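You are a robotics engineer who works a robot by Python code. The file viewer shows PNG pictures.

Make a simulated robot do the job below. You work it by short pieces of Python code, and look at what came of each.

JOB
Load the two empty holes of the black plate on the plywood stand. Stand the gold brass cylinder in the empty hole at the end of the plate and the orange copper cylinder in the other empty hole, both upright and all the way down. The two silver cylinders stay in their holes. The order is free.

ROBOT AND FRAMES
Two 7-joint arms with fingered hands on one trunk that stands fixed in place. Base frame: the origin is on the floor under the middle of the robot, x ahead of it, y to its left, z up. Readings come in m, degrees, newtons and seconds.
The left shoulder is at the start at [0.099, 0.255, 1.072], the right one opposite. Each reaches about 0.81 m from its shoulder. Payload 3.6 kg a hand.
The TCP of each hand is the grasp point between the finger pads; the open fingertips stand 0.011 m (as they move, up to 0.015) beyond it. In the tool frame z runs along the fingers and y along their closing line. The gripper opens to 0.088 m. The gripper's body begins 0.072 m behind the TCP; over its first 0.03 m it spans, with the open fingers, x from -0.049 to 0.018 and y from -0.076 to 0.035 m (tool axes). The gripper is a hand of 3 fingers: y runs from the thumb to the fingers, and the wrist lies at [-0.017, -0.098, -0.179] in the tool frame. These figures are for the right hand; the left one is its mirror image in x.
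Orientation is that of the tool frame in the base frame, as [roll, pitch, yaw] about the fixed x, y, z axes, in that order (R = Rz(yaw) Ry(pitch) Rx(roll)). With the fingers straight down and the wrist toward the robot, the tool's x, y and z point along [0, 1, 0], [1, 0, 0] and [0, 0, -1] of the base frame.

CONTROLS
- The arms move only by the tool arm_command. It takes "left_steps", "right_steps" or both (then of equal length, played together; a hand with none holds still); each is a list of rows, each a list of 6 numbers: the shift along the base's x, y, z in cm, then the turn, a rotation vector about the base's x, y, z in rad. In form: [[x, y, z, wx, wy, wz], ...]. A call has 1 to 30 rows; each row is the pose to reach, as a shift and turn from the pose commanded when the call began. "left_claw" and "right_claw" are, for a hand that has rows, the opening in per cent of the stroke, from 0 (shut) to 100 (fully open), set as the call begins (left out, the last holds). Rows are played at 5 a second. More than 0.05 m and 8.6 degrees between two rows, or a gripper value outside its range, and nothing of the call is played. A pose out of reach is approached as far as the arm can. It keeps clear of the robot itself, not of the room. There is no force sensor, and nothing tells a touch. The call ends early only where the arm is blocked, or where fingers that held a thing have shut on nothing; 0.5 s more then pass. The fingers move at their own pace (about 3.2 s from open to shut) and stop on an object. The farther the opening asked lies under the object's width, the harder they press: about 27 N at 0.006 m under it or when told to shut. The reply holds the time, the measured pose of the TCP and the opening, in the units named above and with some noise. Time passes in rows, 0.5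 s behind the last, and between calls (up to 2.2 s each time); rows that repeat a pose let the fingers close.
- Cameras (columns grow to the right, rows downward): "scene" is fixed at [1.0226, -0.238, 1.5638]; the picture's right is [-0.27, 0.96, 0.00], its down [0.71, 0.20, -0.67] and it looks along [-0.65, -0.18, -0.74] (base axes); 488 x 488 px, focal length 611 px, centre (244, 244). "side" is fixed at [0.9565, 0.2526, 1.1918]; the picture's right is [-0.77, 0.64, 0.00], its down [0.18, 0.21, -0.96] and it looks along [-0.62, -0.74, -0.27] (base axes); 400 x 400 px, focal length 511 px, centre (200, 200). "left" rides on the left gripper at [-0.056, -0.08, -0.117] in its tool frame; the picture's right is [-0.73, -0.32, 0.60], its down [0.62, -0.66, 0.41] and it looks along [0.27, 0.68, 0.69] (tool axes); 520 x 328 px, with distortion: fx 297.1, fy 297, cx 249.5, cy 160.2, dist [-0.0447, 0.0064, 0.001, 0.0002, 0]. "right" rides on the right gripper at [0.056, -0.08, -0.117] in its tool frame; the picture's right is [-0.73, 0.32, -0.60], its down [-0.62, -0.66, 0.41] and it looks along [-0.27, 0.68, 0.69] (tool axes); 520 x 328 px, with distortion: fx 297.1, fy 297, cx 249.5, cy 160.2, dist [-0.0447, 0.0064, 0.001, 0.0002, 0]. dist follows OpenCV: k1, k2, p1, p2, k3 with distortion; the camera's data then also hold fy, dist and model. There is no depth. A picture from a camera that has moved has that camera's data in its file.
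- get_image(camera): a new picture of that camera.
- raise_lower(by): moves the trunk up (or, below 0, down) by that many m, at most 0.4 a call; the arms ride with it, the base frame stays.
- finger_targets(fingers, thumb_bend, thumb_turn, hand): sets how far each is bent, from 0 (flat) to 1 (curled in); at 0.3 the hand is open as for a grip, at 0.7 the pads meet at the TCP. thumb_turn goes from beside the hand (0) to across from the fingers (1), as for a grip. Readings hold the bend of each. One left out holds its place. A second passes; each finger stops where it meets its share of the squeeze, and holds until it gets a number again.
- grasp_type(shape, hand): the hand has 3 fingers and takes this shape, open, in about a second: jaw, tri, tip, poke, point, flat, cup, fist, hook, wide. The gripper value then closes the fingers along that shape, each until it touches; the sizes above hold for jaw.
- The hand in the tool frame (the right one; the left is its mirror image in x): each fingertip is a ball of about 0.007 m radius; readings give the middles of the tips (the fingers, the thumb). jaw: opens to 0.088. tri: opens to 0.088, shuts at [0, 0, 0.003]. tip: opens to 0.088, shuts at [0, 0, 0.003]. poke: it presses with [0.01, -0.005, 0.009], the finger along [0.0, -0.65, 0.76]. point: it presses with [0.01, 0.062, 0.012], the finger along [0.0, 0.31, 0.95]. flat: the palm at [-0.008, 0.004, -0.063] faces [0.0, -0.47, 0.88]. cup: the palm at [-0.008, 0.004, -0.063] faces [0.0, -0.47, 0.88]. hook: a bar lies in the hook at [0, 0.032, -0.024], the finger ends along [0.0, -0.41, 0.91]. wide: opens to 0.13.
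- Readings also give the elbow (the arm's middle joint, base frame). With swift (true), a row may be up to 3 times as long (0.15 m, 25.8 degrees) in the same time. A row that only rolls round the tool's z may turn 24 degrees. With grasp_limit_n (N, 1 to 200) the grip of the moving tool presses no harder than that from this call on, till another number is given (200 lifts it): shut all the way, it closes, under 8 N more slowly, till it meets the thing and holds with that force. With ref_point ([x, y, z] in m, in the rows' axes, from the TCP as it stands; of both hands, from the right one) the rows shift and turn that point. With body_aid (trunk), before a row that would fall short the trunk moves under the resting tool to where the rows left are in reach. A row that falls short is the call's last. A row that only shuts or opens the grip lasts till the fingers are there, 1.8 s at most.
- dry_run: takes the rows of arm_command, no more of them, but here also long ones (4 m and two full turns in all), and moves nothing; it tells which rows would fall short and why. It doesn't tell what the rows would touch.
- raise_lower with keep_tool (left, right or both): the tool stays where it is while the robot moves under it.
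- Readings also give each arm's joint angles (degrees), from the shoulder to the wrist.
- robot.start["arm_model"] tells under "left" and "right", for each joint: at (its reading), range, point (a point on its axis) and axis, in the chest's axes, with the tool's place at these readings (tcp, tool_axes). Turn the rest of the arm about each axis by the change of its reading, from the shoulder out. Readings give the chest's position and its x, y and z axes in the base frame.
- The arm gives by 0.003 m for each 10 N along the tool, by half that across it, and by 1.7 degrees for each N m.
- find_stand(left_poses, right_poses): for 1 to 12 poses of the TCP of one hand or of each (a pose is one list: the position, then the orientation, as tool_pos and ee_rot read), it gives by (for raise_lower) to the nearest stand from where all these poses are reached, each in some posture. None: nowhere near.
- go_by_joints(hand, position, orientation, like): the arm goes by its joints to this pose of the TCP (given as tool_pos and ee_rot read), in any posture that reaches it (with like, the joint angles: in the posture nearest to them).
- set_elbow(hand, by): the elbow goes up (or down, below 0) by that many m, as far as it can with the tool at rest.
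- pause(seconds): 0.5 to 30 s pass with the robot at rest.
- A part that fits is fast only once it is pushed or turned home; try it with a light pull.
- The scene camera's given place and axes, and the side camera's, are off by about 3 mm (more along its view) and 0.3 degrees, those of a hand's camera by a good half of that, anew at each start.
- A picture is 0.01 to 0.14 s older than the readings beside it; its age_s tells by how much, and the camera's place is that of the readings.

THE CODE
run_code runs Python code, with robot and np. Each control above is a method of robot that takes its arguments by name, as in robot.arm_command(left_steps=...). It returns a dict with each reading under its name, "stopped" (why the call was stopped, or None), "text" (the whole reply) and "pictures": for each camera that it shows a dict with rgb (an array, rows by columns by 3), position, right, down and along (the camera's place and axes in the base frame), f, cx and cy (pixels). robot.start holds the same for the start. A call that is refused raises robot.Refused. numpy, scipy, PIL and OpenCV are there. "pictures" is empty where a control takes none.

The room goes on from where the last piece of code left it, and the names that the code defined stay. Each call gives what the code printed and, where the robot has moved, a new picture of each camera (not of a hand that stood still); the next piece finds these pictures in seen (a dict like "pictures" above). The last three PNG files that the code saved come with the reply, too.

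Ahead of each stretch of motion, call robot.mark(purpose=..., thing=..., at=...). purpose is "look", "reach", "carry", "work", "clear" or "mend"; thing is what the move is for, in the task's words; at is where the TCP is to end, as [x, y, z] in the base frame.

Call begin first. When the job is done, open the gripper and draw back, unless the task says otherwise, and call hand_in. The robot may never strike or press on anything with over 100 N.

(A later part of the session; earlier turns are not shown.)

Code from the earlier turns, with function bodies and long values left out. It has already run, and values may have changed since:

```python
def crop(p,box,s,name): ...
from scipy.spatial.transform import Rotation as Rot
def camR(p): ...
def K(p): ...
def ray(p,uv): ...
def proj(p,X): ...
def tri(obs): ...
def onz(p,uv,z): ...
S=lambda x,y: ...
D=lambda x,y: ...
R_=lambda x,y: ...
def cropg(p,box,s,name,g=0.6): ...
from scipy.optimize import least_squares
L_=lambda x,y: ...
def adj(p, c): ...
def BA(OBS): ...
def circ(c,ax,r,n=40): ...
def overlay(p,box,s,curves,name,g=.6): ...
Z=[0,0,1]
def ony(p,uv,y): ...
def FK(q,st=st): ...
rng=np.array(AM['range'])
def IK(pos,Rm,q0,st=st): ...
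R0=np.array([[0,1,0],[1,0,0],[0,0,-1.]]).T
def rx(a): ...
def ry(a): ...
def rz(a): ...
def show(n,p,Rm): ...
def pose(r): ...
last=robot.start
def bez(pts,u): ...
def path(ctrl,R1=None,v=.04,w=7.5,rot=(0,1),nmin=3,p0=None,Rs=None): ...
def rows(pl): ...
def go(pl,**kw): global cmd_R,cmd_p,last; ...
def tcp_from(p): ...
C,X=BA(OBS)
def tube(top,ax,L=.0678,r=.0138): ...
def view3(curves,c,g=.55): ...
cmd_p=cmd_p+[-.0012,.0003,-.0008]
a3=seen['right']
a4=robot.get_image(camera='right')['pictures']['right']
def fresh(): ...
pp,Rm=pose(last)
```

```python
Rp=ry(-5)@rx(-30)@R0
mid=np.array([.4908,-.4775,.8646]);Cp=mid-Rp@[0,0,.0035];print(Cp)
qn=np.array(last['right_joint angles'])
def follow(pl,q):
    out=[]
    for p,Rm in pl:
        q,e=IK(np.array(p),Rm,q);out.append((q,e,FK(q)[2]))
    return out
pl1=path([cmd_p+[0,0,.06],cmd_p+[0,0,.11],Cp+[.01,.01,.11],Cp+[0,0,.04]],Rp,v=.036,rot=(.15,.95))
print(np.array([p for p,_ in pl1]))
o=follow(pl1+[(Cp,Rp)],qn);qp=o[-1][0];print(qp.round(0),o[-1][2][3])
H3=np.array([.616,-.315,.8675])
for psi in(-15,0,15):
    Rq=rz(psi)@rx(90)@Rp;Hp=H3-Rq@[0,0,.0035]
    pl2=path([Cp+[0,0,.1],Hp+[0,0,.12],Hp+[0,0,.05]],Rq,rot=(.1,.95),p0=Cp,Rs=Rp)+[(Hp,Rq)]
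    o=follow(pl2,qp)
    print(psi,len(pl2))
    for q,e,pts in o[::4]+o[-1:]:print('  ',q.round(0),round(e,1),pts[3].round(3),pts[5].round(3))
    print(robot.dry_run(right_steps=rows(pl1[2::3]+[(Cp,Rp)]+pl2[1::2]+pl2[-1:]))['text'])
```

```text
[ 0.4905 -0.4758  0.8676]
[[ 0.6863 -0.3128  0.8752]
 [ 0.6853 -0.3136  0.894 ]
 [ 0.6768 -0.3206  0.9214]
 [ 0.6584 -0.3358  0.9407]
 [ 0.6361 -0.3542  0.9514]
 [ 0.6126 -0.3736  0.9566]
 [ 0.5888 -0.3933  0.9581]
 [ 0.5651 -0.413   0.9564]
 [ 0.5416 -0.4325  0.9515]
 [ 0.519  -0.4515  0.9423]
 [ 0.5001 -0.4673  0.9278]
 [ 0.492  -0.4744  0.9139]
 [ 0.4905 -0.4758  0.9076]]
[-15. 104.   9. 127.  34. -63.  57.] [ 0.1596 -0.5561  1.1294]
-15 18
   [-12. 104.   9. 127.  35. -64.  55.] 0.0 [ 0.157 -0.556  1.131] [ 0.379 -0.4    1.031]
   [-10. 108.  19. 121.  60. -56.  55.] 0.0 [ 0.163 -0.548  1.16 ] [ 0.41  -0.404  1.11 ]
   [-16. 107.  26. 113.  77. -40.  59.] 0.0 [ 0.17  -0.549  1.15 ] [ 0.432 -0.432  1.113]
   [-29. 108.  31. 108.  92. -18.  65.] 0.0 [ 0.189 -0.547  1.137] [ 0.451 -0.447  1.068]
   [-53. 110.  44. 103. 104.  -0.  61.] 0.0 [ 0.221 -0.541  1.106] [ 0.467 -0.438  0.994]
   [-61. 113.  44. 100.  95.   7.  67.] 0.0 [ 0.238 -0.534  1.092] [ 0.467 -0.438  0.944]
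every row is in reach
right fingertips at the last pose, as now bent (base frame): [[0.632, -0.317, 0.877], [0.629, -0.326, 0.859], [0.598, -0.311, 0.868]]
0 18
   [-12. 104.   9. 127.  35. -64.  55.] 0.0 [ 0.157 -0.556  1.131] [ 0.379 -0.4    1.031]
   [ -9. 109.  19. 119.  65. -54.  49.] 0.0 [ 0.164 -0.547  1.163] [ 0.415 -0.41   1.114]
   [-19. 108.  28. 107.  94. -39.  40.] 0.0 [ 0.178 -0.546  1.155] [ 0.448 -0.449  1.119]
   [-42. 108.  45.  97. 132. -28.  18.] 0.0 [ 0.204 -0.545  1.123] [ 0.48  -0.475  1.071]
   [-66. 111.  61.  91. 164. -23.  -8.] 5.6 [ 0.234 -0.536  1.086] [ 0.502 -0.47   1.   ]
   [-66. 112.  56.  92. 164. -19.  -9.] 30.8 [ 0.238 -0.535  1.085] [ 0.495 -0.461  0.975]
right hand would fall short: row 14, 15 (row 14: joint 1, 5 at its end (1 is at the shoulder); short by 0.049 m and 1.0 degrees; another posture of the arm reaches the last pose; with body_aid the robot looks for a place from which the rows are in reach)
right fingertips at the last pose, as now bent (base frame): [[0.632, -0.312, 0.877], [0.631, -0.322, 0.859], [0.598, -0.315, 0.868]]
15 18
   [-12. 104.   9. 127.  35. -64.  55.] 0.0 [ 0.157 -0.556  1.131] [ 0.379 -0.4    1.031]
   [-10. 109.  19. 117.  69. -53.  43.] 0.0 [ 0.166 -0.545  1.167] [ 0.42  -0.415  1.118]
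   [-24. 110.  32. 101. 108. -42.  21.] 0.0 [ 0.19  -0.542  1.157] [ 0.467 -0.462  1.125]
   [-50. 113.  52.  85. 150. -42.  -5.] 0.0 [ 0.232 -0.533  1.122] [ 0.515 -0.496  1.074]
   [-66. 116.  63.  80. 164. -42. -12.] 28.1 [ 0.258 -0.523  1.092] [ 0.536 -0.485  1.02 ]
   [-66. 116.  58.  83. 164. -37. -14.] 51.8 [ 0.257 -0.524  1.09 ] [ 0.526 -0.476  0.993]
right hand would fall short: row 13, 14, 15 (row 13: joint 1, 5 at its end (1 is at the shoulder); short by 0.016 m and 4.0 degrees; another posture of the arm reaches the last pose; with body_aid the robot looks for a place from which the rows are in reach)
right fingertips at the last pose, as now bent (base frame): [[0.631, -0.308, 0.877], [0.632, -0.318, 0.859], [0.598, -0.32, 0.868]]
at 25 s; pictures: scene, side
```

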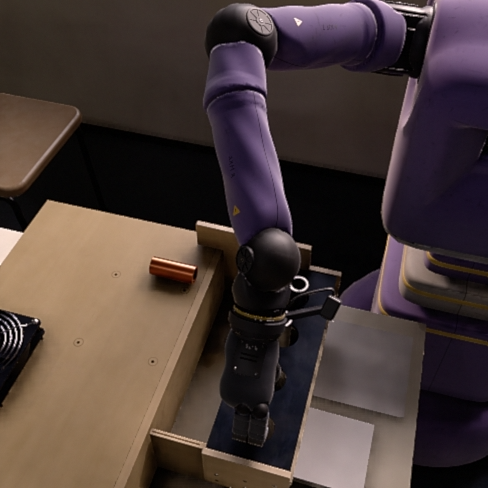

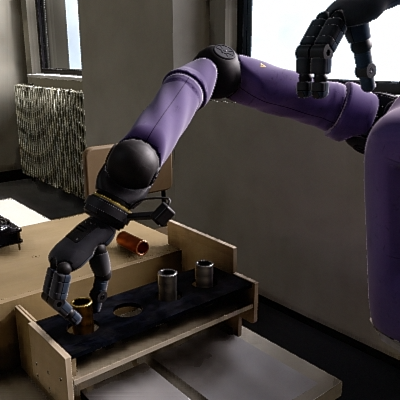

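```python
def IKe(pos,Rm,q0,ez):
    def r(q):
        p,R2,pts=FK(q)
        return np.r_[(p-pos)*1000,Rot.from_matrix(R2@Rm.T).as_rotvec()*300,(pts[3][2]-ez)*300,(q-q0)*0.001]
    s=least_squares(r,np.clip(q0,rng[:,0]+1,rng[:,1]-1),bounds=(rng[:,0],rng[:,1]))
    return s.x,np.linalg.norm(s.fun[:7])
HS=[([-.017,-.098,-.179],.037),([-.017,-.062,-.138],.036),([-.017,-.045,-.118],.034),([-.03,-.02,-.095],.019),([-.03,.015,-.075],.018),([0,.02,-.07],.018),([0,-.035,-.08],.014),([0,-.04,-.05],.015),([0,-.04,-.015],.011),([-.01,.047,-.028],.011),([.01,.047,-.028],.011),([.06,-.09,-.127],.021)]
BX={'board':([.412,-.485,.75],[.424,-.303,.897]),'box':([.40,-.8,.75],[.95,-.44,.851]),'plate':([.42,-.368,.8],[.735,-.26,.846])}
CY={'s1':X['sil1'],'s2':X['sil2'],'gold':np.array([.686,-.314,.882])}
def clear(p,Rm,pts=None):
    sp=[(p+Rm@c,r,i) for i,(c,r) in enumerate(HS)]
    if pts is not None: sp+=[(pts[5]+(pts[3]-pts[5])*u,.042,'fore') for u in np.linspace(.15,1,8)]
    o=[]
    for c,r,i in sp:
        for n,(a,b) in BX.items():o.append((round(float(np.linalg.norm(c-np.clip(c,a,b))-r),3),n,str(i)))
        for n,t in CY.items():o.append((round(float(np.hypot(max(0,np.linalg.norm((c-t)[:2])-.015),max(0,c[2]-t[2]))-r),3),n,str(i)))
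    return sorted(o)[:3]
print(clear(Cp,Rp))
for psi in(-30,-20,-10,0,10):
    Rq=rz(psi)@rx(90)@Rp;Hp=H3-Rq@[0,0,.0035];q=np.array([46,53,-27,81,109,-50,14.])
    for ez in(.94,.97,1.0,1.03,1.06,1.09):
        q,e=IKe(Hp,Rq,q,ez);print(psi,ez,q.round(0),round(e,1),clear(Hp,Rq,FK(q)[2]))
```

```text
[(0.01, 'board', '7'), (0.015, 'board', '8'), (0.015, 'box', '8')]
-30 0.94 [ 35.  63. -31. 110.  33. -32. 107.] 0.0 [(-0.002, 's2', '7'), (0.006, 'board', 'fore'), (0.008, 's2', '8')]
-30 0.97 [ 45.  68. -45. 110.  27. -29. 118.] 0.0 [(-0.002, 's2', '7'), (0.008, 's2', '8'), (0.01, 'board', 'fore')]
-30 1.0 [ 60.  72. -65. 110.  19. -26. 132.] 0.0 [(-0.002, 's2', '7'), (0.008, 's2', '8'), (0.013, 'board', '0')]
-30 1.03 [ 81.  73. -89. 110.   9. -24. 147.] 0.0 [(-0.002, 's2', '7'), (0.008, 's2', '8'), (0.013, 'board', '0')]
-30 1.06 [ 102.   72. -115.  110.   -2.  -24.  164.] 0.0 [(-0.002, 's2', '7'), (0.008, 's2', '8'), (0.013, 'board', '0')]
-30 1.09 [ 112.   70. -126.  110.   -6.  -24.  172.] 4.5 [(-0.002, 's2', '7'), (0.008, 's2', '8'), (0.013, 'board', '0')]
-20 0.94 [ 36.  63. -30. 104.  62. -27.  74.] 0.0 [(0.003, 's2', '7'), (0.005, 'board', 'fore'), (0.005, 's2', '8')]
-20 0.97 [ 45.  68. -44. 104.  59. -21.  83.] 0.0 [(0.003, 's2', '7'), (0.005, 's2', '8'), (0.009, 'board', 'fore')]
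-20 1.0 [ 60.  72. -63. 104.  52. -15.  95.] 0.0 [(0.003, 's2', '7'), (0.005, 's2', '8'), (0.014, 'board', 'fore')]
-20 1.03 [ 80.  73. -88. 104.  36. -10. 117.] 0.0 [(0.003, 's2', '7'), (0.005, 's2', '8'), (0.018, 'board', 'fore')]
-20 1.06 [ 102.   72. -114.  104.   -1.   -8.  159.] 0.0 [(0.003, 's2', '7'), (0.005, 's2', '8'), (0.018, 'plate', '9')]
-20 1.09 [ 109.   71. -123.  104.  -11.   -9.  172.] 6.0 [(0.003, 's2', '7'), (0.005, 's2', '8'), (0.018, 'plate', '9')]
-10 0.94 [ 40.  61. -30.  96.  92. -30.  41.] 0.0 [(0.004, 's2', '8'), (0.005, 'board', 'fore'), (0.006, 'board', 'fore')]
-10 0.97 [ 49.  66. -45.  96. 100. -23.  39.] 0.0 [(0.004, 's2', '8'), (0.011, 'board', 'fore'), (0.011, 's2', '7')]
-10 1.0 [ 63.  70. -64.  96. 110. -17.  34.] 0.0 [(0.004, 's2', '8'), (0.011, 's2', '7'), (0.015, 'board', 'fore')]
-10 1.03 [ 82.  72. -88.  96. 130. -11.  20.] 0.0 [(0.004, 's2', '8'), (0.011, 's2', '7'), (0.018, 'plate', '9')]
-10 1.06 [  99.   71. -110.   96.  164.   -8.  -10.] 1.6 [(0.004, 's2', '8'), (0.011, 's2', '7'), (0.018, 'plate', '9')]
-10 1.09 [ 102.   71. -113.   96.  164.   -7.   -9.] 9.7 [(0.004, 's2', '8'), (0.011, 's2', '7'), (0.018, 'plate', '9')]
0 0.94 [ 46.  59. -33.  86. 111. -40.  19.] 0.0 [(0.004, 'board', 'fore'), (0.007, 's2', '8'), (0.008, 'board', 'fore')]
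0 0.97 [ 55.  64. -48.  86. 122. -34.  13.] 0.0 [(0.007, 's2', '8'), (0.012, 'board', 'fore'), (0.013, 'gold', '10')]
0 1.0 [ 68.  67. -68.  86. 136. -28.   5.] 0.0 [(0.007, 's2', '8'), (0.013, 'gold', '10'), (0.018, 'plate', '9')]
0 1.03 [ 85.  68. -91.  86. 155. -25.  -8.] 0.0 [(0.007, 's2', '8'), (0.013, 'gold', '10'), (0.018, 'plate', '9')]
0 1.06 [  94.   68. -102.   87.  164.  -23.  -15.] 4.7 [(0.007, 's2', '8'), (0.013, 'gold', '10'), (0.018, 'plate', '9')]
0 1.09 [  96.   68. -105.   87.  164.  -23.  -14.] 13.0 [(0.007, 's2', '8'), (0.013, 'gold', '10'), (0.018, 'plate', '9')]
10 0.94 [ 53.  55. -35.  76. 119. -53.   5.] 0.0 [(0.004, 'board', 'fore'), (0.006, 'gold', '10'), (0.009, 'gold', '9')]
10 0.97 [ 61.  60. -52.  76. 131. -47.  -0.] 0.0 [(0.006, 'gold', '10'), (0.009, 'gold', '9'), (0.012, 's2', '8')]
10 1.0 [ 73.  63. -72.  76. 145. -42.  -8.] 0.0 [(0.006, 'gold', '10'), (0.009, 'gold', '9'), (0.012, 's2', '8')]
10 1.03 [ 88.  64. -93.  76. 161. -39. -18.] 0.0 [(0.006, 'gold', '10'), (0.009, 'gold', '9'), (0.012, 's2', '8')]
10 1.06 [ 91.  64. -98.  76. 164. -39. -19.] 7.2 [(0.006, 'gold', '10'), (0.009, 'gold', '9'), (0.012, 's2', '8')]
10 1.09 [  93.   64. -100.   77.  164.  -38.  -19.] 15.7 [(0.006, 'gold', '10'), (0.009, 'gold', '9'), (0.012, 's2', '8')]
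at 25 s; pictures: none, as the robot has not moved
```

```python
HS[7]=([0,-.037,-.05],.014);HS[8]=([0,-.035,-.015],.010)
for t,th in((35,-6),(42,-8)):
    Rp=ry(th)@rx(t)@R0
    mid=np.array([.491,-.5155,.8648]);Cp=mid-Rp@[0,0,.0035]
    pl1=path([cmd_p+[0,0,.06],cmd_p+[0,0,.11],Cp+[.01,.01,.11],Cp+[0,0,.04]],Rp,v=.036,rot=(.15,.95))
    o=follow(pl1+[(Cp,Rp)],qn);qp=o[-1][0];print('t',t,qp.round(0),round(o[-1][1],1),o[-1][2][3],clear(Cp,Rp,o[-1][2]))
    for psi in(0,10,20,30,45,60,75,90):
        Rq=rz(psi+th)@rx(-90)@Rp;Hp=H3-Rq@[0,0,.0035]
        pl2=path([Cp+[0,0,.1],Hp+[0,0,.12],Hp+[0,0,.05]],Rq,rot=(.1,.95),p0=Cp,Rs=Rp)+[(Hp,Rq)]
        o=follow(pl2,qp);q,e,pts=o[-1]
        print(psi,len(pl2),q.round(0),round(e,1),pts[3].round(2),Rq[:,1].round(2),clear(Hp,Rq,pts))
        print('    ',robot.dry_run(right_steps=rows(pl1[2::3]+[(Cp,Rp)]+pl2[1::2]+pl2[-1:]))['text'].split('\n')[0][:170])
```

```text
t 35 [-41.  84.  43.  86. 137. -46. -22.] 0.0 [ 0.1029 -0.5666  1.0483] [(0.015, 'box', '8'), (0.028, 'box', '9'), (0.039, 'box', '10')]
0 18 [-66. 147.  58. 101.  40. -94.  56.] 9.2 [ 0.37 -0.4   1.11] [ 1. -0.  0.] [(0.008, 'gold', '9'), (0.012, 'gold', '10'), (0.018, 's2', '8')]
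     right hand would fall short: row 14, 15 (row 14: joint 1, 2 at its end (1 is at the shoulder); short by 0.019 m and 0.0 degrees; another posture of the arm reaches the la
10 18 [-61. 147.  51. 105.  37. -85.  57.] 0.0 [ 0.37 -0.41  1.14] [0.98 0.17 0.  ] [(0.013, 's2', '8'), (0.015, 'gold', '9'), (0.02, 'plate', '10')]
     every row is in reach
20 18 [-58. 143.  47. 111.  31. -78.  55.] 0.0 [ 0.35 -0.42  1.14] [0.94 0.34 0.  ] [(0.011, 's2', '8'), (0.016, 's2', '7'), (0.02, 'plate', '10')]
     every row is in reach
30 18 [-59. 136.  48. 115.  23. -70.  48.] 0.0 [ 0.33 -0.46  1.13] [0.87 0.5  0.  ] [(0.008, 's2', '7'), (0.01, 's2', '8'), (0.02, 'plate', '10')]
     every row is in reach
45 19 [-61. 125.  52. 118.  14. -55.  37.] 0.0 [ 0.29 -0.5   1.11] [0.71 0.71 0.  ] [(0.003, 's2', '7'), (0.007, 's1', '11'), (0.014, 's2', '8')]
     every row is in reach
60 19 [-66. 116.  58. 117.  13. -36.  22.] 0.0 [ 0.26 -0.52  1.09] [0.5  0.87 0.  ] [(-0.0, 's1', '11'), (0.003, 's2', '7'), (0.004, 'board', '11')]
     every row is in reach
75 20 [-66. 112.  59. 112.  27. -16.  -2.] 0.0 [ 0.24 -0.53  1.09] [0.26 0.97 0.  ] [(0.008, 's2', '7'), (0.011, 'board', '11'), (0.02, 'plate', '10')]
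     every row is in reach
90 21 [ -66.  111.   59.  103.  139.  -11. -120.] 0.0 [ 0.23 -0.54  1.09] [-0.  1.  0.] [(0.012, 's2', '5'), (0.02, 'plate', '10'), (0.02, 's2', '7')]
     every row is in reach
t 42 [-49.  87.  44.  81. 155. -47. -34.] 0.0 [ 0.1116 -0.5668  1.0551] [(0.013, 'box', '8'), (0.026, 'box', '9'), (0.034, 'box', '7')]
0 18 [-63. 147.  56. 100.  45. -88.  59.] 0.0 [ 0.37 -0.4   1.13] [ 1. -0.  0.] [(0.008, 'gold', '9'), (0.011, 'gold', '10'), (0.017, 's2', '8')]
     every row is in reach
10 18 [-58. 145.  50. 106.  41. -79.  58.] 0.0 [ 0.36 -0.42  1.15] [0.98 0.17 0.  ] [(0.013, 's2', '8'), (0.014, 'gold', '9'), (0.021, 'gold', '10')]
     every row is in reach
20 18 [-58. 139.  51. 111.  34. -73.  52.] 0.0 [ 0.34 -0.44  1.14] [0.94 0.34 0.  ] [(0.011, 's2', '8'), (0.017, 's2', '7'), (0.021, 'gold', '9')]
     every row is in reach
30 18 [-59. 132.  52. 114.  28. -65.  45.] 0.0 [ 0.32 -0.47  1.13] [0.87 0.5  0.  ] [(0.011, 's2', '8'), (0.012, 's2', '7'), (0.024, 'plate', '10')]
     every row is in reach
45 19 [-61. 123.  56. 116.  24. -50.  32.] 0.0 [ 0.29 -0.5   1.11] [0.71 0.71 0.  ] [(0.008, 's2', '7'), (0.015, 's1', '11'), (0.015, 's2', '8')]
     every row is in reach
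60 19 [-64. 116.  60. 114.  29. -33.  12.] 0.0 [ 0.26 -0.52  1.1 ] [0.5  0.87 0.  ] [(0.009, 's2', '7'), (0.01, 'board', '11'), (0.011, 's1', '11')]
     every row is in reach
75 20 [-63. 113.  58. 109.  59. -16. -26.] 0.0 [ 0.24 -0.53  1.1 ] [0.26 0.97 0.  ] [(0.014, 's2', '7'), (0.018, 'board', '11'), (0.024, 'plate', '10')]
     every row is in reach
90 21 [ -66.  113.   62.  100.  129.  -19. -105.] 0.0 [ 0.24 -0.53  1.09] [0. 1. 0.] [(0.02, 's2', '5'), (0.024, 'plate', '10'), (0.024, 'plate', '8')]
     every row is in reach
at 25 s; pictures: scene, side
```

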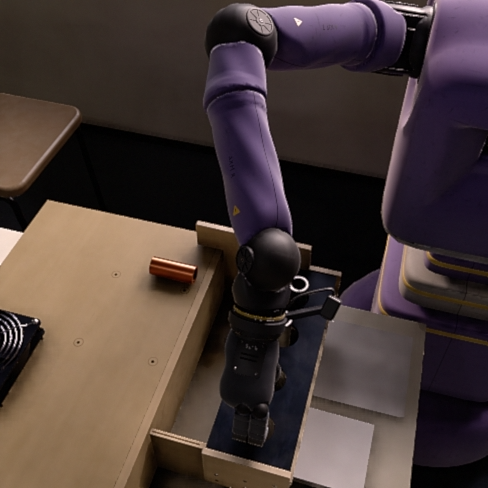

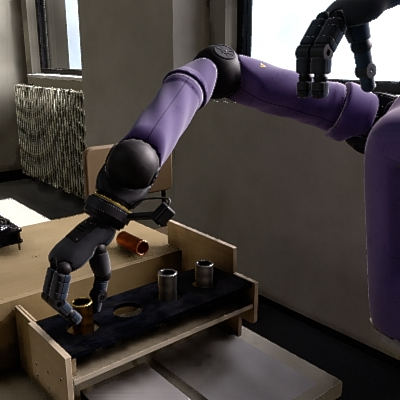

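```python
TH=-7
Rp=ry(TH)@rx(40)@R0
mid=np.array([.491,-.5155,.8648]);Cp=mid-Rp@[0,0,.0035]
robot.mark(purpose='clear',thing='gold brass cylinder',at=[float(cmd_p[0]),float(cmd_p[1]),.92])
go([(cmd_p,R0)]*2,right_claw=57)
if last['right_width']>.044:
    robot.mark(purpose='reach',thing='orange copper cylinder',at=[float(a) for a in Cp])
    go(path([cmd_p+[0,0,.06],cmd_p+[0,0,.11],Cp+[.01,0,.11],Cp+[0,-.01,.035]],Rp,v=.036,rot=(.15,.95)))
```

```text
stopped None t 26.1 pos [ 0.6845 -0.3139  0.8686] err mm [-1.8 -1.1  1.1] rot err [ 0.1  0.2 -0.1]
  right_width 0.0487
  right_bend [0.47, 0.49, 1.0]
  right_fingertips [[0.0099, 0.032, 0.0027], [-0.0093, 0.0317, 0.0035], [-0.0004, -0.0334, 0.002]]
  right_joint angles [-51.5, 141.7, 40.7, 82.4, 86.7, -33.8, 49.9]
  right_elbow [0.3423, -0.4345, 1.1683]
  chest position [0.0844, -0.0014, 1.0753]
stopped None t 29.2 pos [ 0.4886 -0.5285  0.9021] err mm [-2.1 -0.8 -0.4] rot err [ 0.06  0.01 -0.13]
  right_width 0.0487
  right_bend [0.47, 0.49, 1.0]
  right_fingertips [[0.0099, 0.032, 0.0027], [-0.0093, 0.0317, 0.0035], [-0.0004, -0.0334, 0.002]]
  right_joint angles [-41.4, 83.2, 48.4, 83.2, 139.9, -52.9, -21.7]
  right_elbow [0.0987, -0.5668, 1.0491]
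  chest position [0.0835, -0.0027, 1.0758]
at 29 s; pictures: scene, right, side
```

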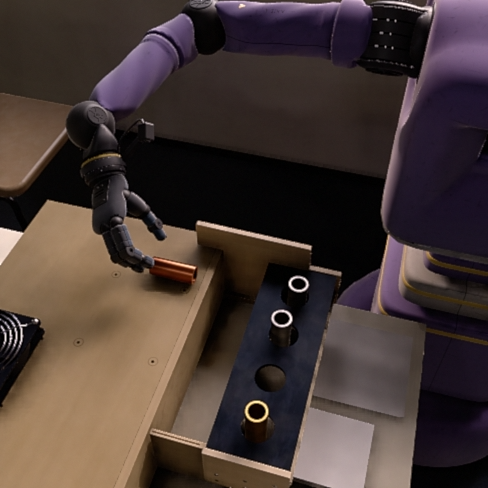

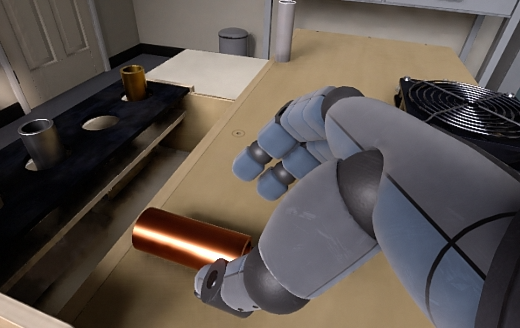

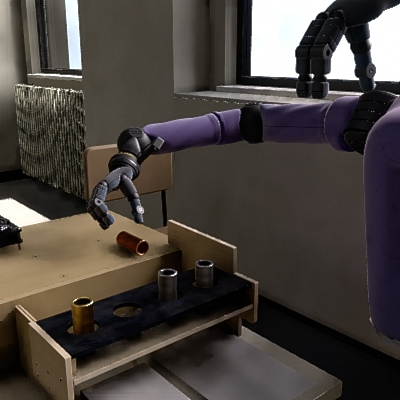

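```python
cn=np.array([.491,-.463,.8648])
view3(tube(cn,[0,1,0],L=.067)+[circ(X['screw1'],Z,.002)],cn-[0,.034,0])
overlay(adj(seen['right'],C['right']),(0,40,300,300),4,tube(cn,[0,1,0],L=.067)+[circ(X['screw1'],Z,.002),circ(X['hole3'],Z,.021),circ(X['sil2'],Z,.015),circ([.6857,-.3146,.882],Z,.0138)],'b.png')
```

```text
at 29 s; pictures: a.png, b.png
```

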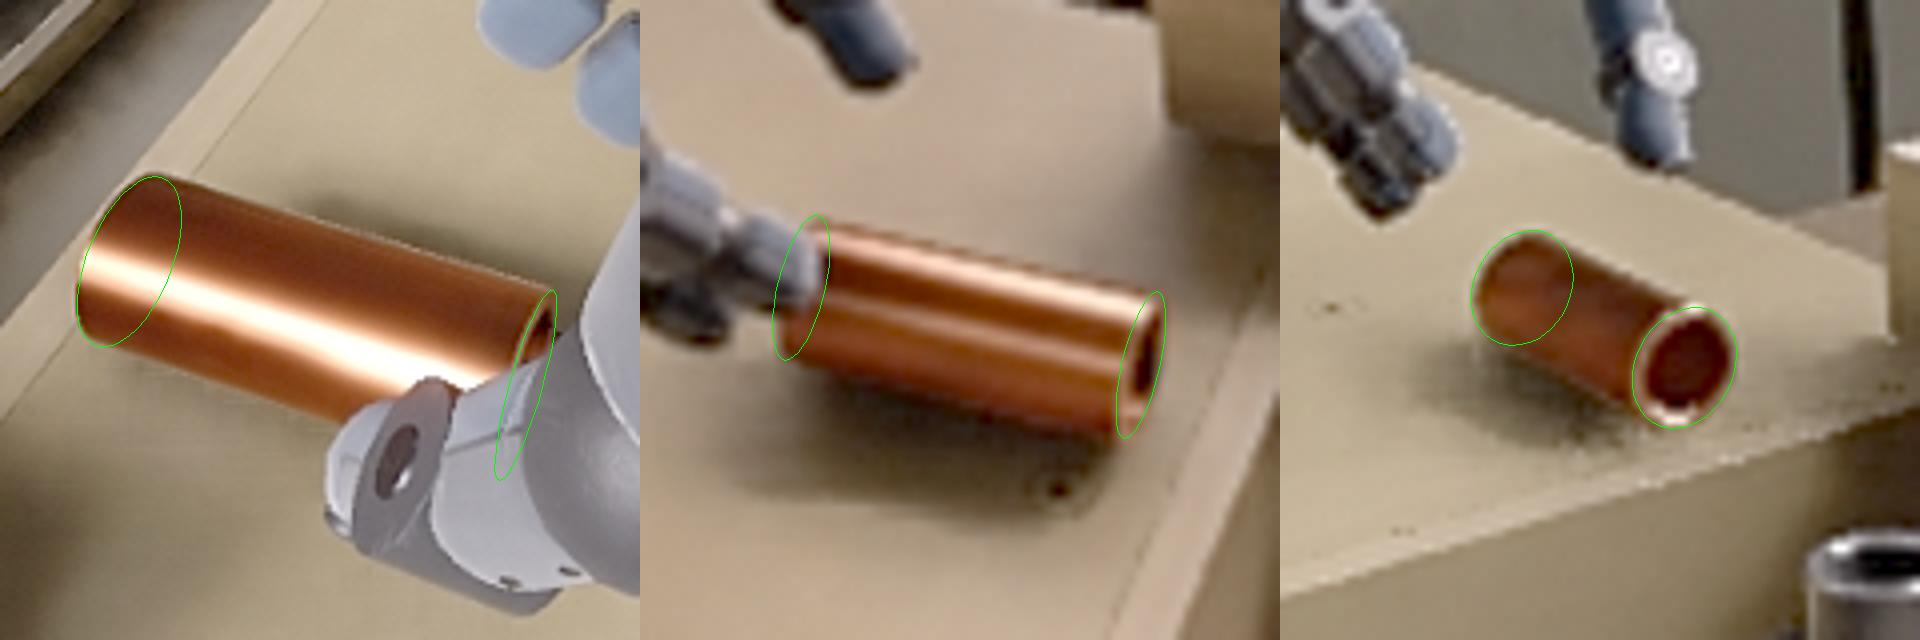

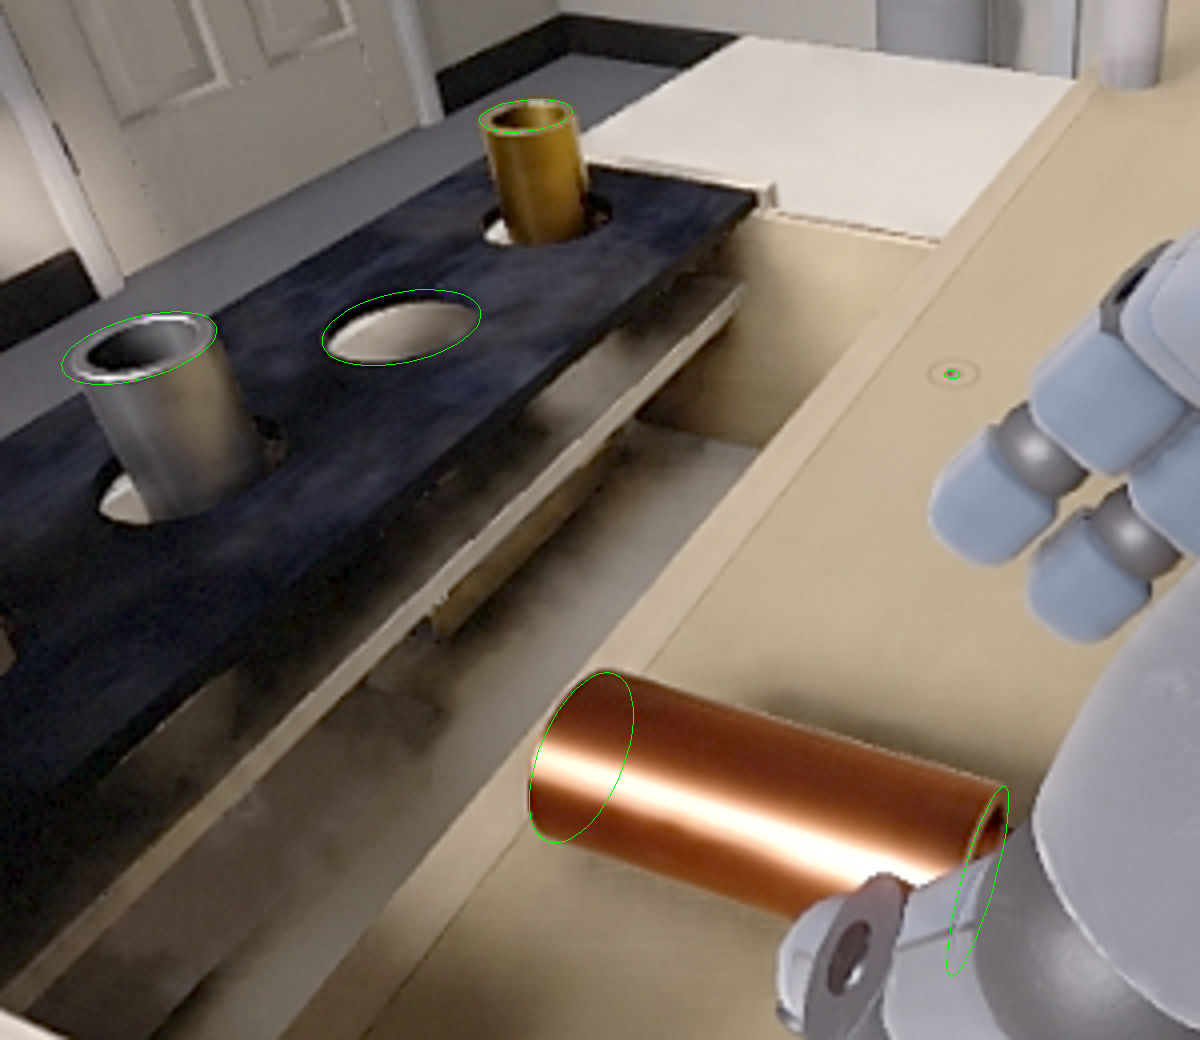

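```python
cmd_p=cmd_p+[-.0015,-.0004,-.0003] # bookkeeping only
mid=np.array([.4912,-.5142,.8648]);Cp=mid-Rp@[0,0,.003]
robot.mark(purpose='reach',thing='orange copper cylinder',at=[float(a) for a in Cp])
go(path([Cp],Rp,v=.02))
pp,Rm=pose(last);e=pp-Cp
print([ (pp+Rm@t).round(4) for t in last['right_fingertips']])
if np.linalg.norm(e)<.002:
    go([(cmd_p,Rp)]*6,right_claw=0)
    pp,Rm=pose(last);print([ (pp+Rm@t).round(4) for t in last['right_fingertips']])
fresh();view3(tube(cn,[0,1,0],L=.067),cn-[0,.04,0])
```

```text
stopped None t 30.5 pos [ 0.4912 -0.5155  0.868 ] err mm [0.3 0.6 0.9] rot err [ 0.06  0.01 -0.03]
  right_width 0.0487
  right_bend [0.47, 0.49, 1.0]
  right_fingertips [[0.0099, 0.032, 0.0027], [-0.0093, 0.0317, 0.0035], [-0.0004, -0.0334, 0.002]]
  right_joint angles [-42.2, 84.5, 41.8, 84.3, 145.5, -47.1, -27.7]
  right_elbow [0.1026, -0.5642, 1.0501]
  chest position [0.0833, -0.0026, 1.0759]
[array([ 0.5224, -0.5062,  0.8762]), array([ 0.5237, -0.5204,  0.8633]), array([ 0.4583, -0.5145,  0.8622])]
stopped None t 33.7 pos [ 0.4912 -0.5155  0.8678] err mm [0.3 0.6 0.7] rot err [ 0.06 -0.07 -0.2 ]
  right_width 0.0166
  right_bend [0.63, 0.62, 1.0]
  right_fingertips [[0.0097, 0.0151, 0.0032], [-0.0093, 0.0151, 0.0027], [-0.0007, -0.022, 0.0021]]
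  right_joint angles [-42.2, 84.4, 41.7, 84.3, 145.6, -47.0, -27.8]
  right_elbow [0.104, -0.5672, 1.049]
  chest position [0.0835, -0.0025, 1.0758]
[array([ 0.5058, -0.5061,  0.8734]), array([ 0.5072, -0.5209,  0.8617]), array([ 0.4696, -0.5146,  0.8631])]
at 34 s; pictures: scene, right, side, a.png
```

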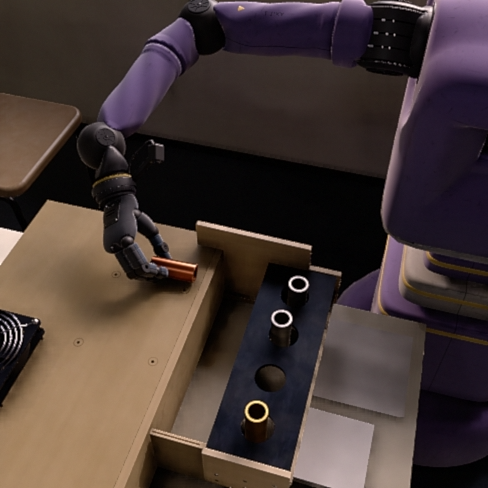

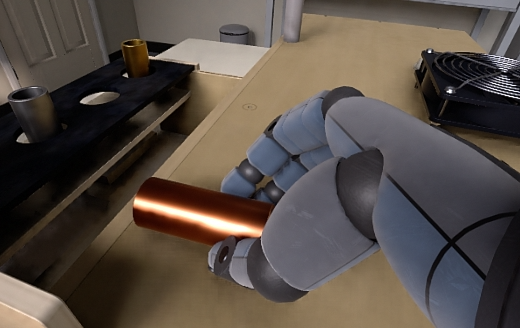

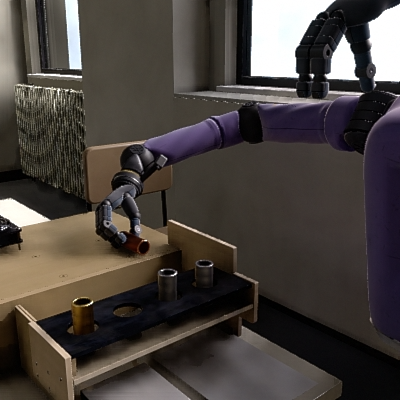

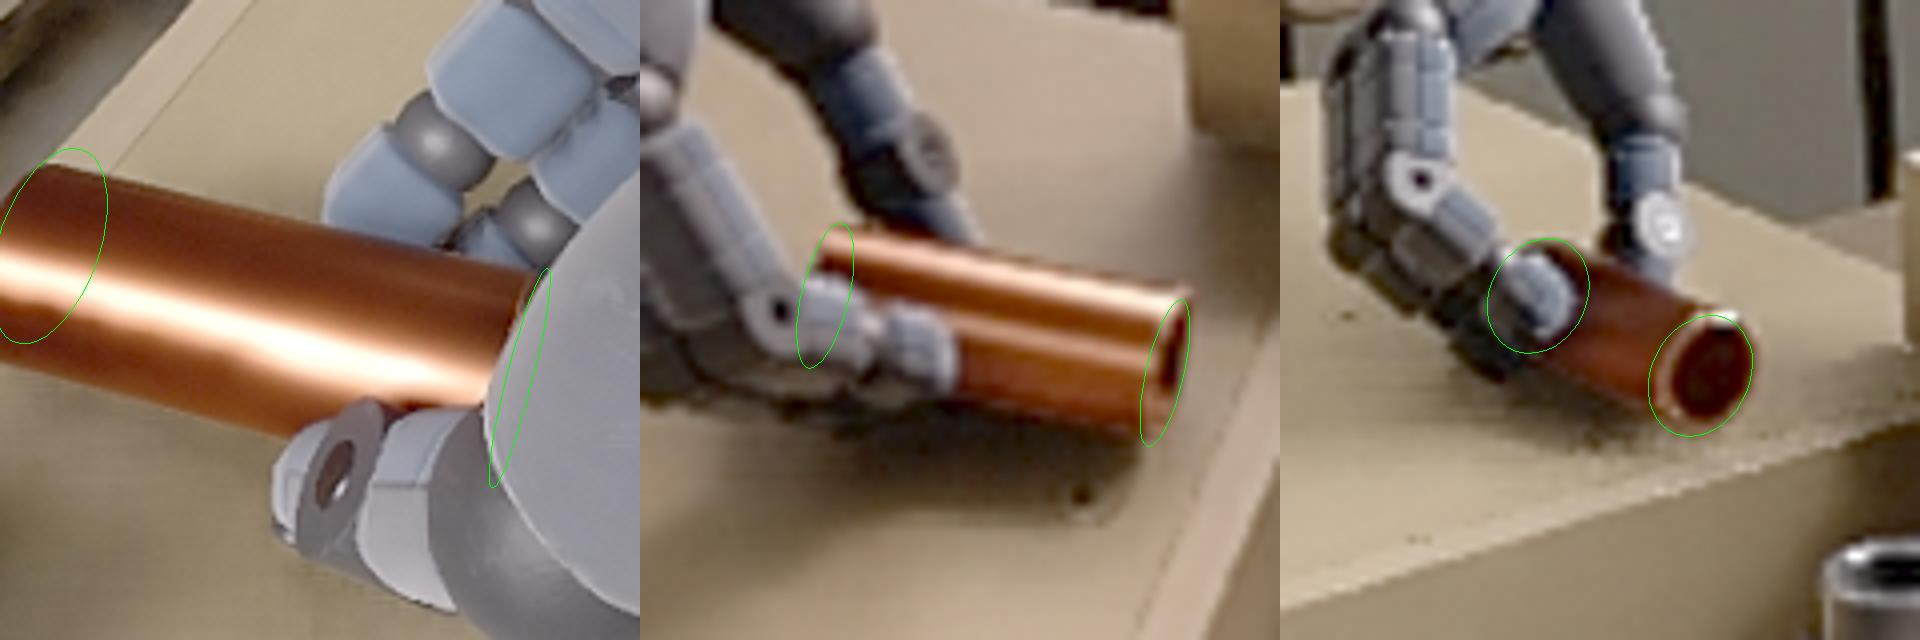

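```python
a0=seen['right']
robot.mark(purpose='carry',thing='orange copper cylinder',at=[.618,-.313,.869])
go([(cmd_p+[0,0,h/1000],Rp) for h in(1,2.5,5,10,18,25)])
fresh();pp,Rm=pose(last)
view3(tube(cn+[-.003,0,.025],[-.03,1,0],L=.067),cn-[0,.035,-.025])
cropg(np.hstack([a['rgb'][140:280,120:290] for a in(a0,seen['right'])]),(0,0,340,140),5,'b.png')
```

```text
stopped None t 35.4 pos [ 0.4905 -0.5172  0.8931] err mm [-0.4 -1.1  1. ] rot err [ 0.05  0.09 -0.17]
  right_width 0.0159
  right_bend [0.64, 0.6, 1.0]
  right_fingertips [[0.0097, 0.0143, 0.0045], [-0.0098, 0.0144, 0.0039], [0.0014, -0.0214, 0.0021]]
  right_joint angles [-40.5, 82.9, 46.2, 85.5, 139.4, -50.5, -21.1]
  right_elbow [0.0982, -0.5669, 1.0483]
  chest position [0.0836, -0.0028, 1.0758]
at 35 s; pictures: scene, right, side, a.png, b.png
```

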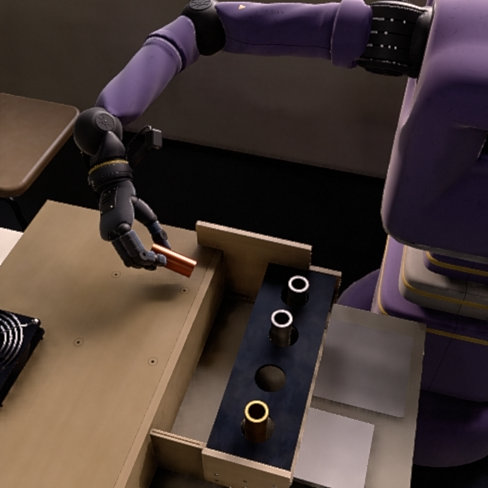

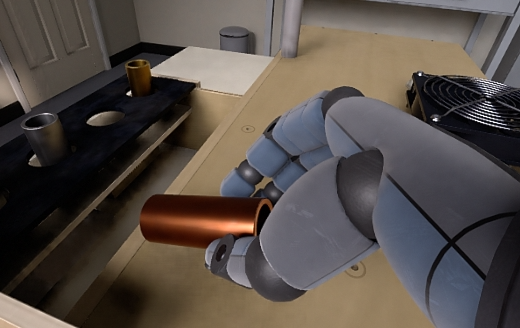

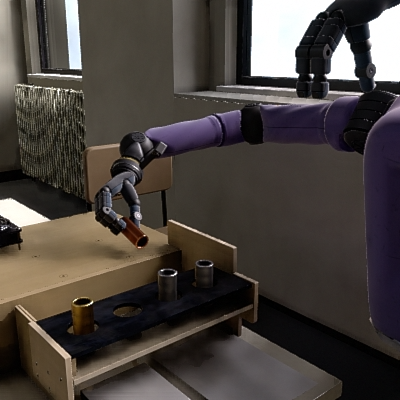

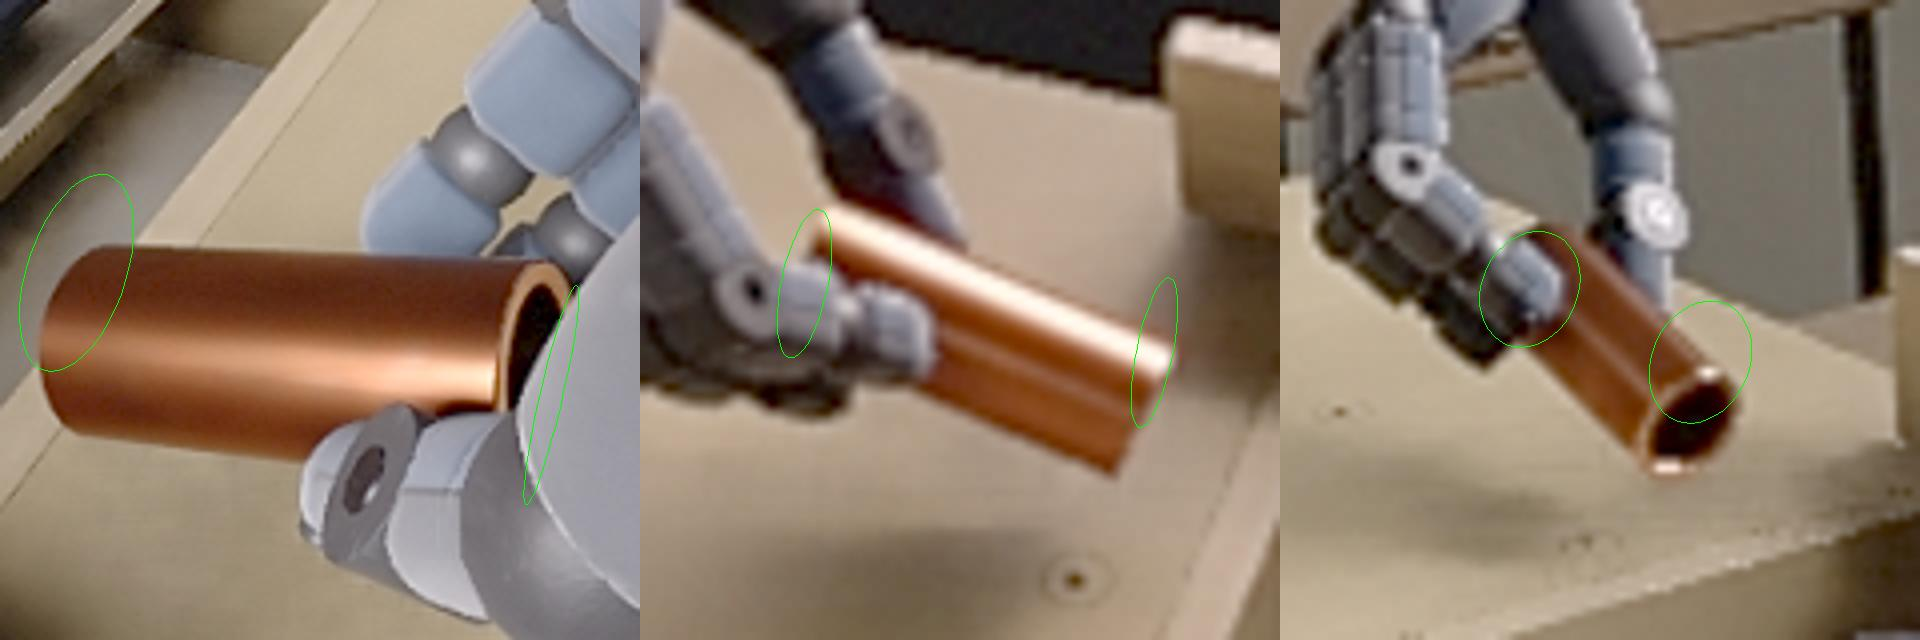

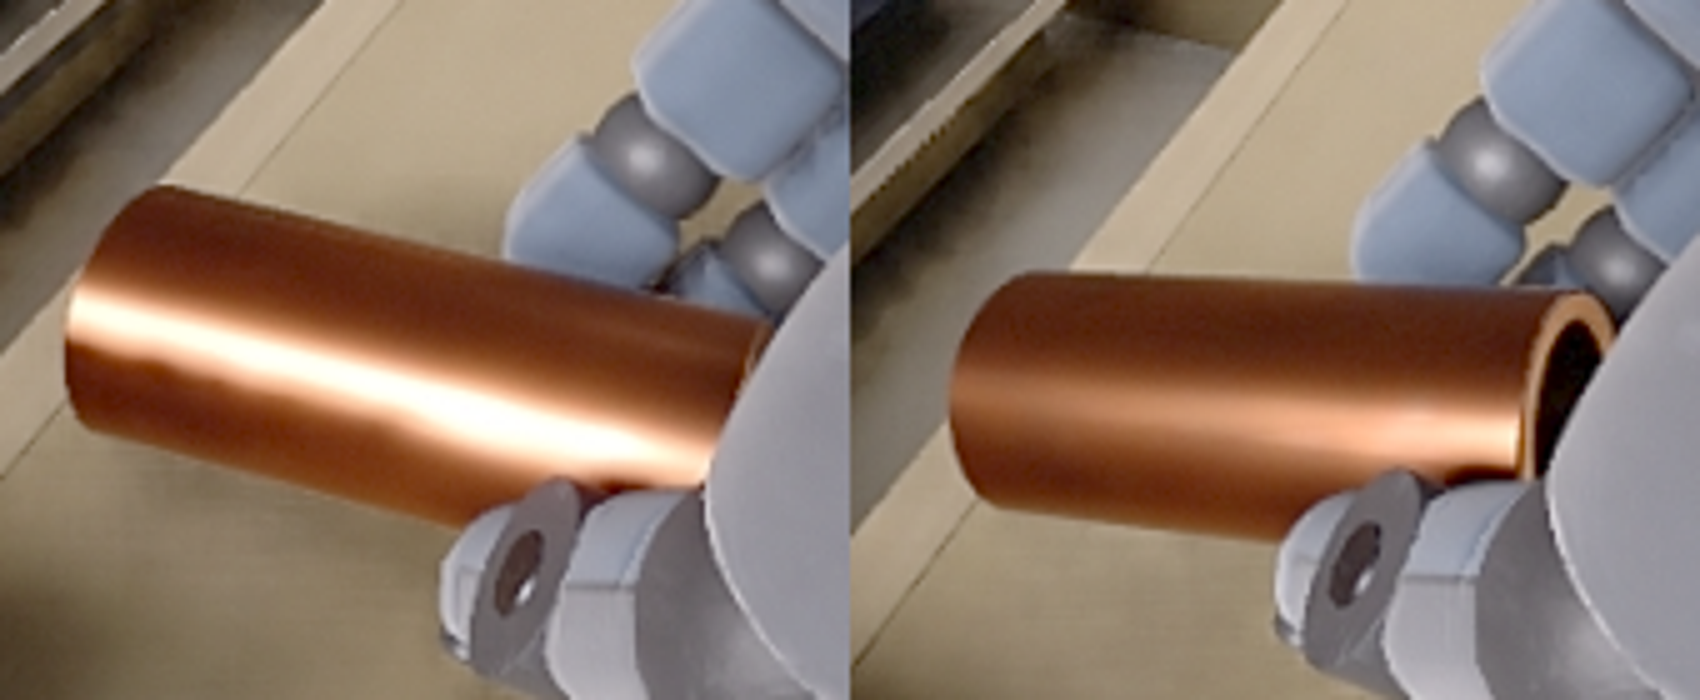

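```python
def panel(c):
    o={}
    for i,(n,h,s) in enumerate((('right',80,4),('scene',40,8),('side',40,8))):
        p=adj(seen[n],C[n]);u,v=proj(p,c)[0].astype(int)
        o[n]=(lambda x,y,p=p,u=u,v=v,h=h,s=s,i=i:(p,(u-h+(x-640*i)/s,v-h+y/s)))
    return o
def fit_tube(top,ax,sil=(),rim_top=(),rim_bot=(),c_top=(),c_bot=(),L=.067,r=.0138):
    def res(v):
        t=v[:3];a=v[3:]/np.linalg.norm(v[3:]);o=[(np.linalg.norm(v[3:])-1)*10]
        for p,uv in sil:
            c,d=ray(p,uv);n=np.cross(d,a);n/=np.linalg.norm(n);o.append((abs((t-c)@n)-r)*1000)
        for pts,cc in((rim_top,t),(rim_bot,t-a*L)):
            cir=circ(cc,a,r,2000)
            for p,uv in pts:
                c,d=ray(p,uv);o.append(np.linalg.norm(np.cross(cir-c,d),axis=1).min()*1000)
        for pts,cc in((c_top,t),(c_bot,t-a*L)):
            for p,uv in pts:
                c,d=ray(p,uv);o+=list(np.cross(cc-c,d)*1000)
        return o
    s=least_squares(res,np.r_[top,ax],x_scale=[.001]*3+[.02]*3,diff_step=None)
    print('fit rms',np.sqrt(np.mean(s.fun**2)).round(2))
    return s.x[:3],s.x[3:]/np.linalg.norm(s.x[3:])
pn=panel(cn-[0,.035,-.025]);pr=adj(seen['right'],C['right'])
B=lambda x,y:(pr,(120+(x-850)/5,140+y/5))
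top,ax=fit_tube([.489,-.528,.895],[0,-.94,.34],
 sil=[B(1030,273),B(1560,289),B(1000,507),B(1270,539)]+[pn['scene'](*q) for q in((850,203),(1160,339),(940,403),(1108,472))]+[pn['side'](*q) for q in((1560,380),(1630,450),(1680,320))],
 rim_top=[B(1522,440),B(1528,370),B(1550,315),B(1585,291),B(1612,315)],rim_bot=[B(950,400),B(975,310),B(965,470)],
 c_bot=[pn['side'](1690,420),pn['scene'](1143,411)])
print(top,ax,'free end',top-ax*.067,'tilt',np.degrees(np.arcsin(ax[2])))
pp,Rm=pose(last);t_tool=Rm.T@(top-pp);a_tool=Rm.T@ax;print(t_tool,a_tool)
for t in last['right_fingertips']:
    d=np.array(t)-t_tool;s=-d@a_tool;print('along',round(s,4),'radial',d+s*a_tool,np.linalg.norm(d+s*a_tool))
view3(tube(top,ax,L=.067),cn-[0,.035,-.025])
```

```text
fit rms 0.53
[ 0.489  -0.5287  0.8945] [-0.0087 -0.9578  0.2873] free end [ 0.4896 -0.4645  0.8753] tilt 16.696720888530773
[-0.0077 -0.0012 -0.0086] [-0.5492  0.0289 -0.8352]
along 0.0201 radial [ 0.0064  0.0161 -0.0037] 0.017735552243759726
along 0.0089 radial [-0.0069  0.0159  0.0051] 0.018071225427733425
along 0.0145 radial [ 0.0012 -0.0197 -0.0014] 0.019826321550605833
at 35 s; pictures: a.png
```

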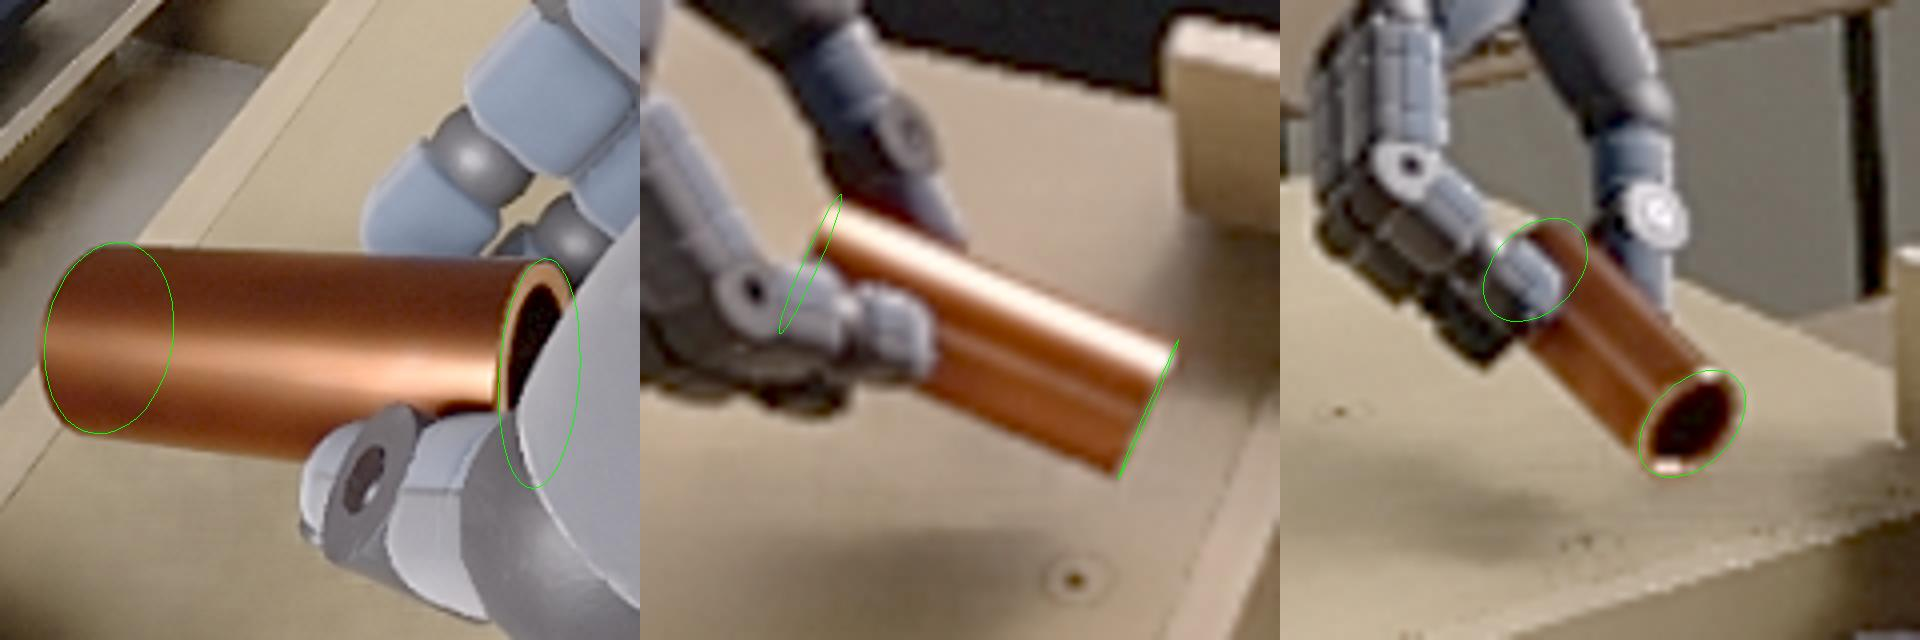

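```python
def upright(a_tool,psi):
    z=a_tool/np.linalg.norm(a_tool);x=np.array([0,1.,0]);x-=z*(x@z);x/=np.linalg.norm(x)
    return rz(psi)@np.array([x,np.cross(z,x),z])
hole3=np.array([.6162,-.3150])
Rq=upright(a_tool,20)
Hh=np.r_[hole3,.862+.067]-Rq@t_tool;Hd=np.r_[hole3,.882]-Rq@t_tool
pl=path([cmd_p+[.005,0,.06],[.60,-.49,.96],[Hh[0],-.36,.95],Hh],Rq,v=.03,w=7,rot=(0,1))
o=follow(pl+[(Hd,Rq)],np.array(last['right_joint angles']))
for (p,Rm),(q,e,pts) in zip(pl+[(Hd,Rq)],o):
    a=Rm@a_tool;b=p+Rm@t_tool-a*.067
    print(b.round(3),'low',round(b[2]-.0138*np.hypot(a[0],a[1]),3),'tilt',round(np.degrees(np.arccos(min(1,a[2])))),q.round(0),round(e,1),clear(p,Rm,pts)[:2])
print(robot.dry_run(right_steps=rows(pl+[(Hd,Rq)]))['text'])
```

```text
[ 0.49  -0.464  0.878] low 0.865 tilt 72 [-41.  84.  46.  85. 139. -50. -21.] 0.0 [(0.042, 'board', '8'), (0.043, 'box', '8')]
[ 0.494 -0.464  0.886] low 0.873 tilt 68 [-40.  84.  49.  87. 132. -51. -18.] 0.0 [(0.046, 'board', '8'), (0.055, 'box', '8')]
[ 0.504 -0.463  0.895] low 0.883 tilt 62 [-39.  86.  52.  89. 124. -51. -13.] 0.0 [(0.058, 'board', '8'), (0.07, 'box', '8')]
[ 0.519 -0.458  0.901] low 0.89 tilt 55 [-39.  89.  52.  91. 117. -50.  -9.] 0.0 [(0.072, 'board', '8'), (0.082, 'box', '8')]
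[ 0.537 -0.45   0.904] low 0.894 tilt 49 [-38.  93.  52.  93. 110. -48.  -5.] 0.0 [(0.087, 'board', '8'), (0.09, 'box', '8')]
[ 0.555 -0.437  0.904] low 0.895 tilt 42 [-38.  97.  52.  95. 103. -46.   1.] 0.0 [(0.096, 'box', '8'), (0.104, 'board', '8')]
[ 0.571 -0.421  0.903] low 0.894 tilt 36 [-38. 102.  51.  98.  94. -45.   8.] 0.0 [(0.098, 'box', '8'), (0.12, 'board', '8')]
[ 0.586 -0.402  0.899] low 0.892 tilt 30 [-39. 107.  50. 100.  85. -44.  16.] 0.0 [(0.098, 'box', '8'), (0.118, 's2', '8')]
[ 0.597 -0.382  0.894] low 0.888 tilt 24 [-40. 113.  49. 103.  76. -45.  25.] 0.0 [(0.098, 's2', '8'), (0.1, 'box', '8')]
[ 0.606 -0.362  0.887] low 0.883 tilt 17 [-41. 118.  49. 105.  68. -47.  33.] 0.0 [(0.079, 's2', '8'), (0.084, 'gold', '10')]
[ 0.612 -0.342  0.879] low 0.876 tilt 11 [-43. 124.  50. 107.  60. -51.  40.] 0.0 [(0.063, 's2', '8'), (0.069, 'gold', '10')]
[ 0.615 -0.325  0.87 ] low 0.869 tilt 5 [-45. 129.  49. 109.  54. -55.  45.] 0.0 [(0.051, 's2', '8'), (0.06, 'gold', '10')]
[ 0.616 -0.317  0.864] low 0.864 tilt 1 [-46. 132.  49. 109.  51. -58.  47.] 0.0 [(0.045, 's2', '8'), (0.056, 'gold', '10')]
[ 0.616 -0.315  0.862] low 0.862 tilt 0 [-47. 134.  49. 110.  50. -59.  48.] 0.0 [(0.043, 's2', '8'), (0.055, 'gold', '10')]
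[ 0.616 -0.315  0.815] low 0.815 tilt 0 [-53. 134.  48. 109.  43. -58.  54.] 0.0 [(0.013, 's2', '8'), (0.018, 'gold', '9')]
every row is in reach
right fingertips at the last pose, as now bent (base frame): [[0.629, -0.302, 0.863], [0.635, -0.318, 0.873], [0.599, -0.32, 0.868]]
at 35 s; pictures: scene, side
```

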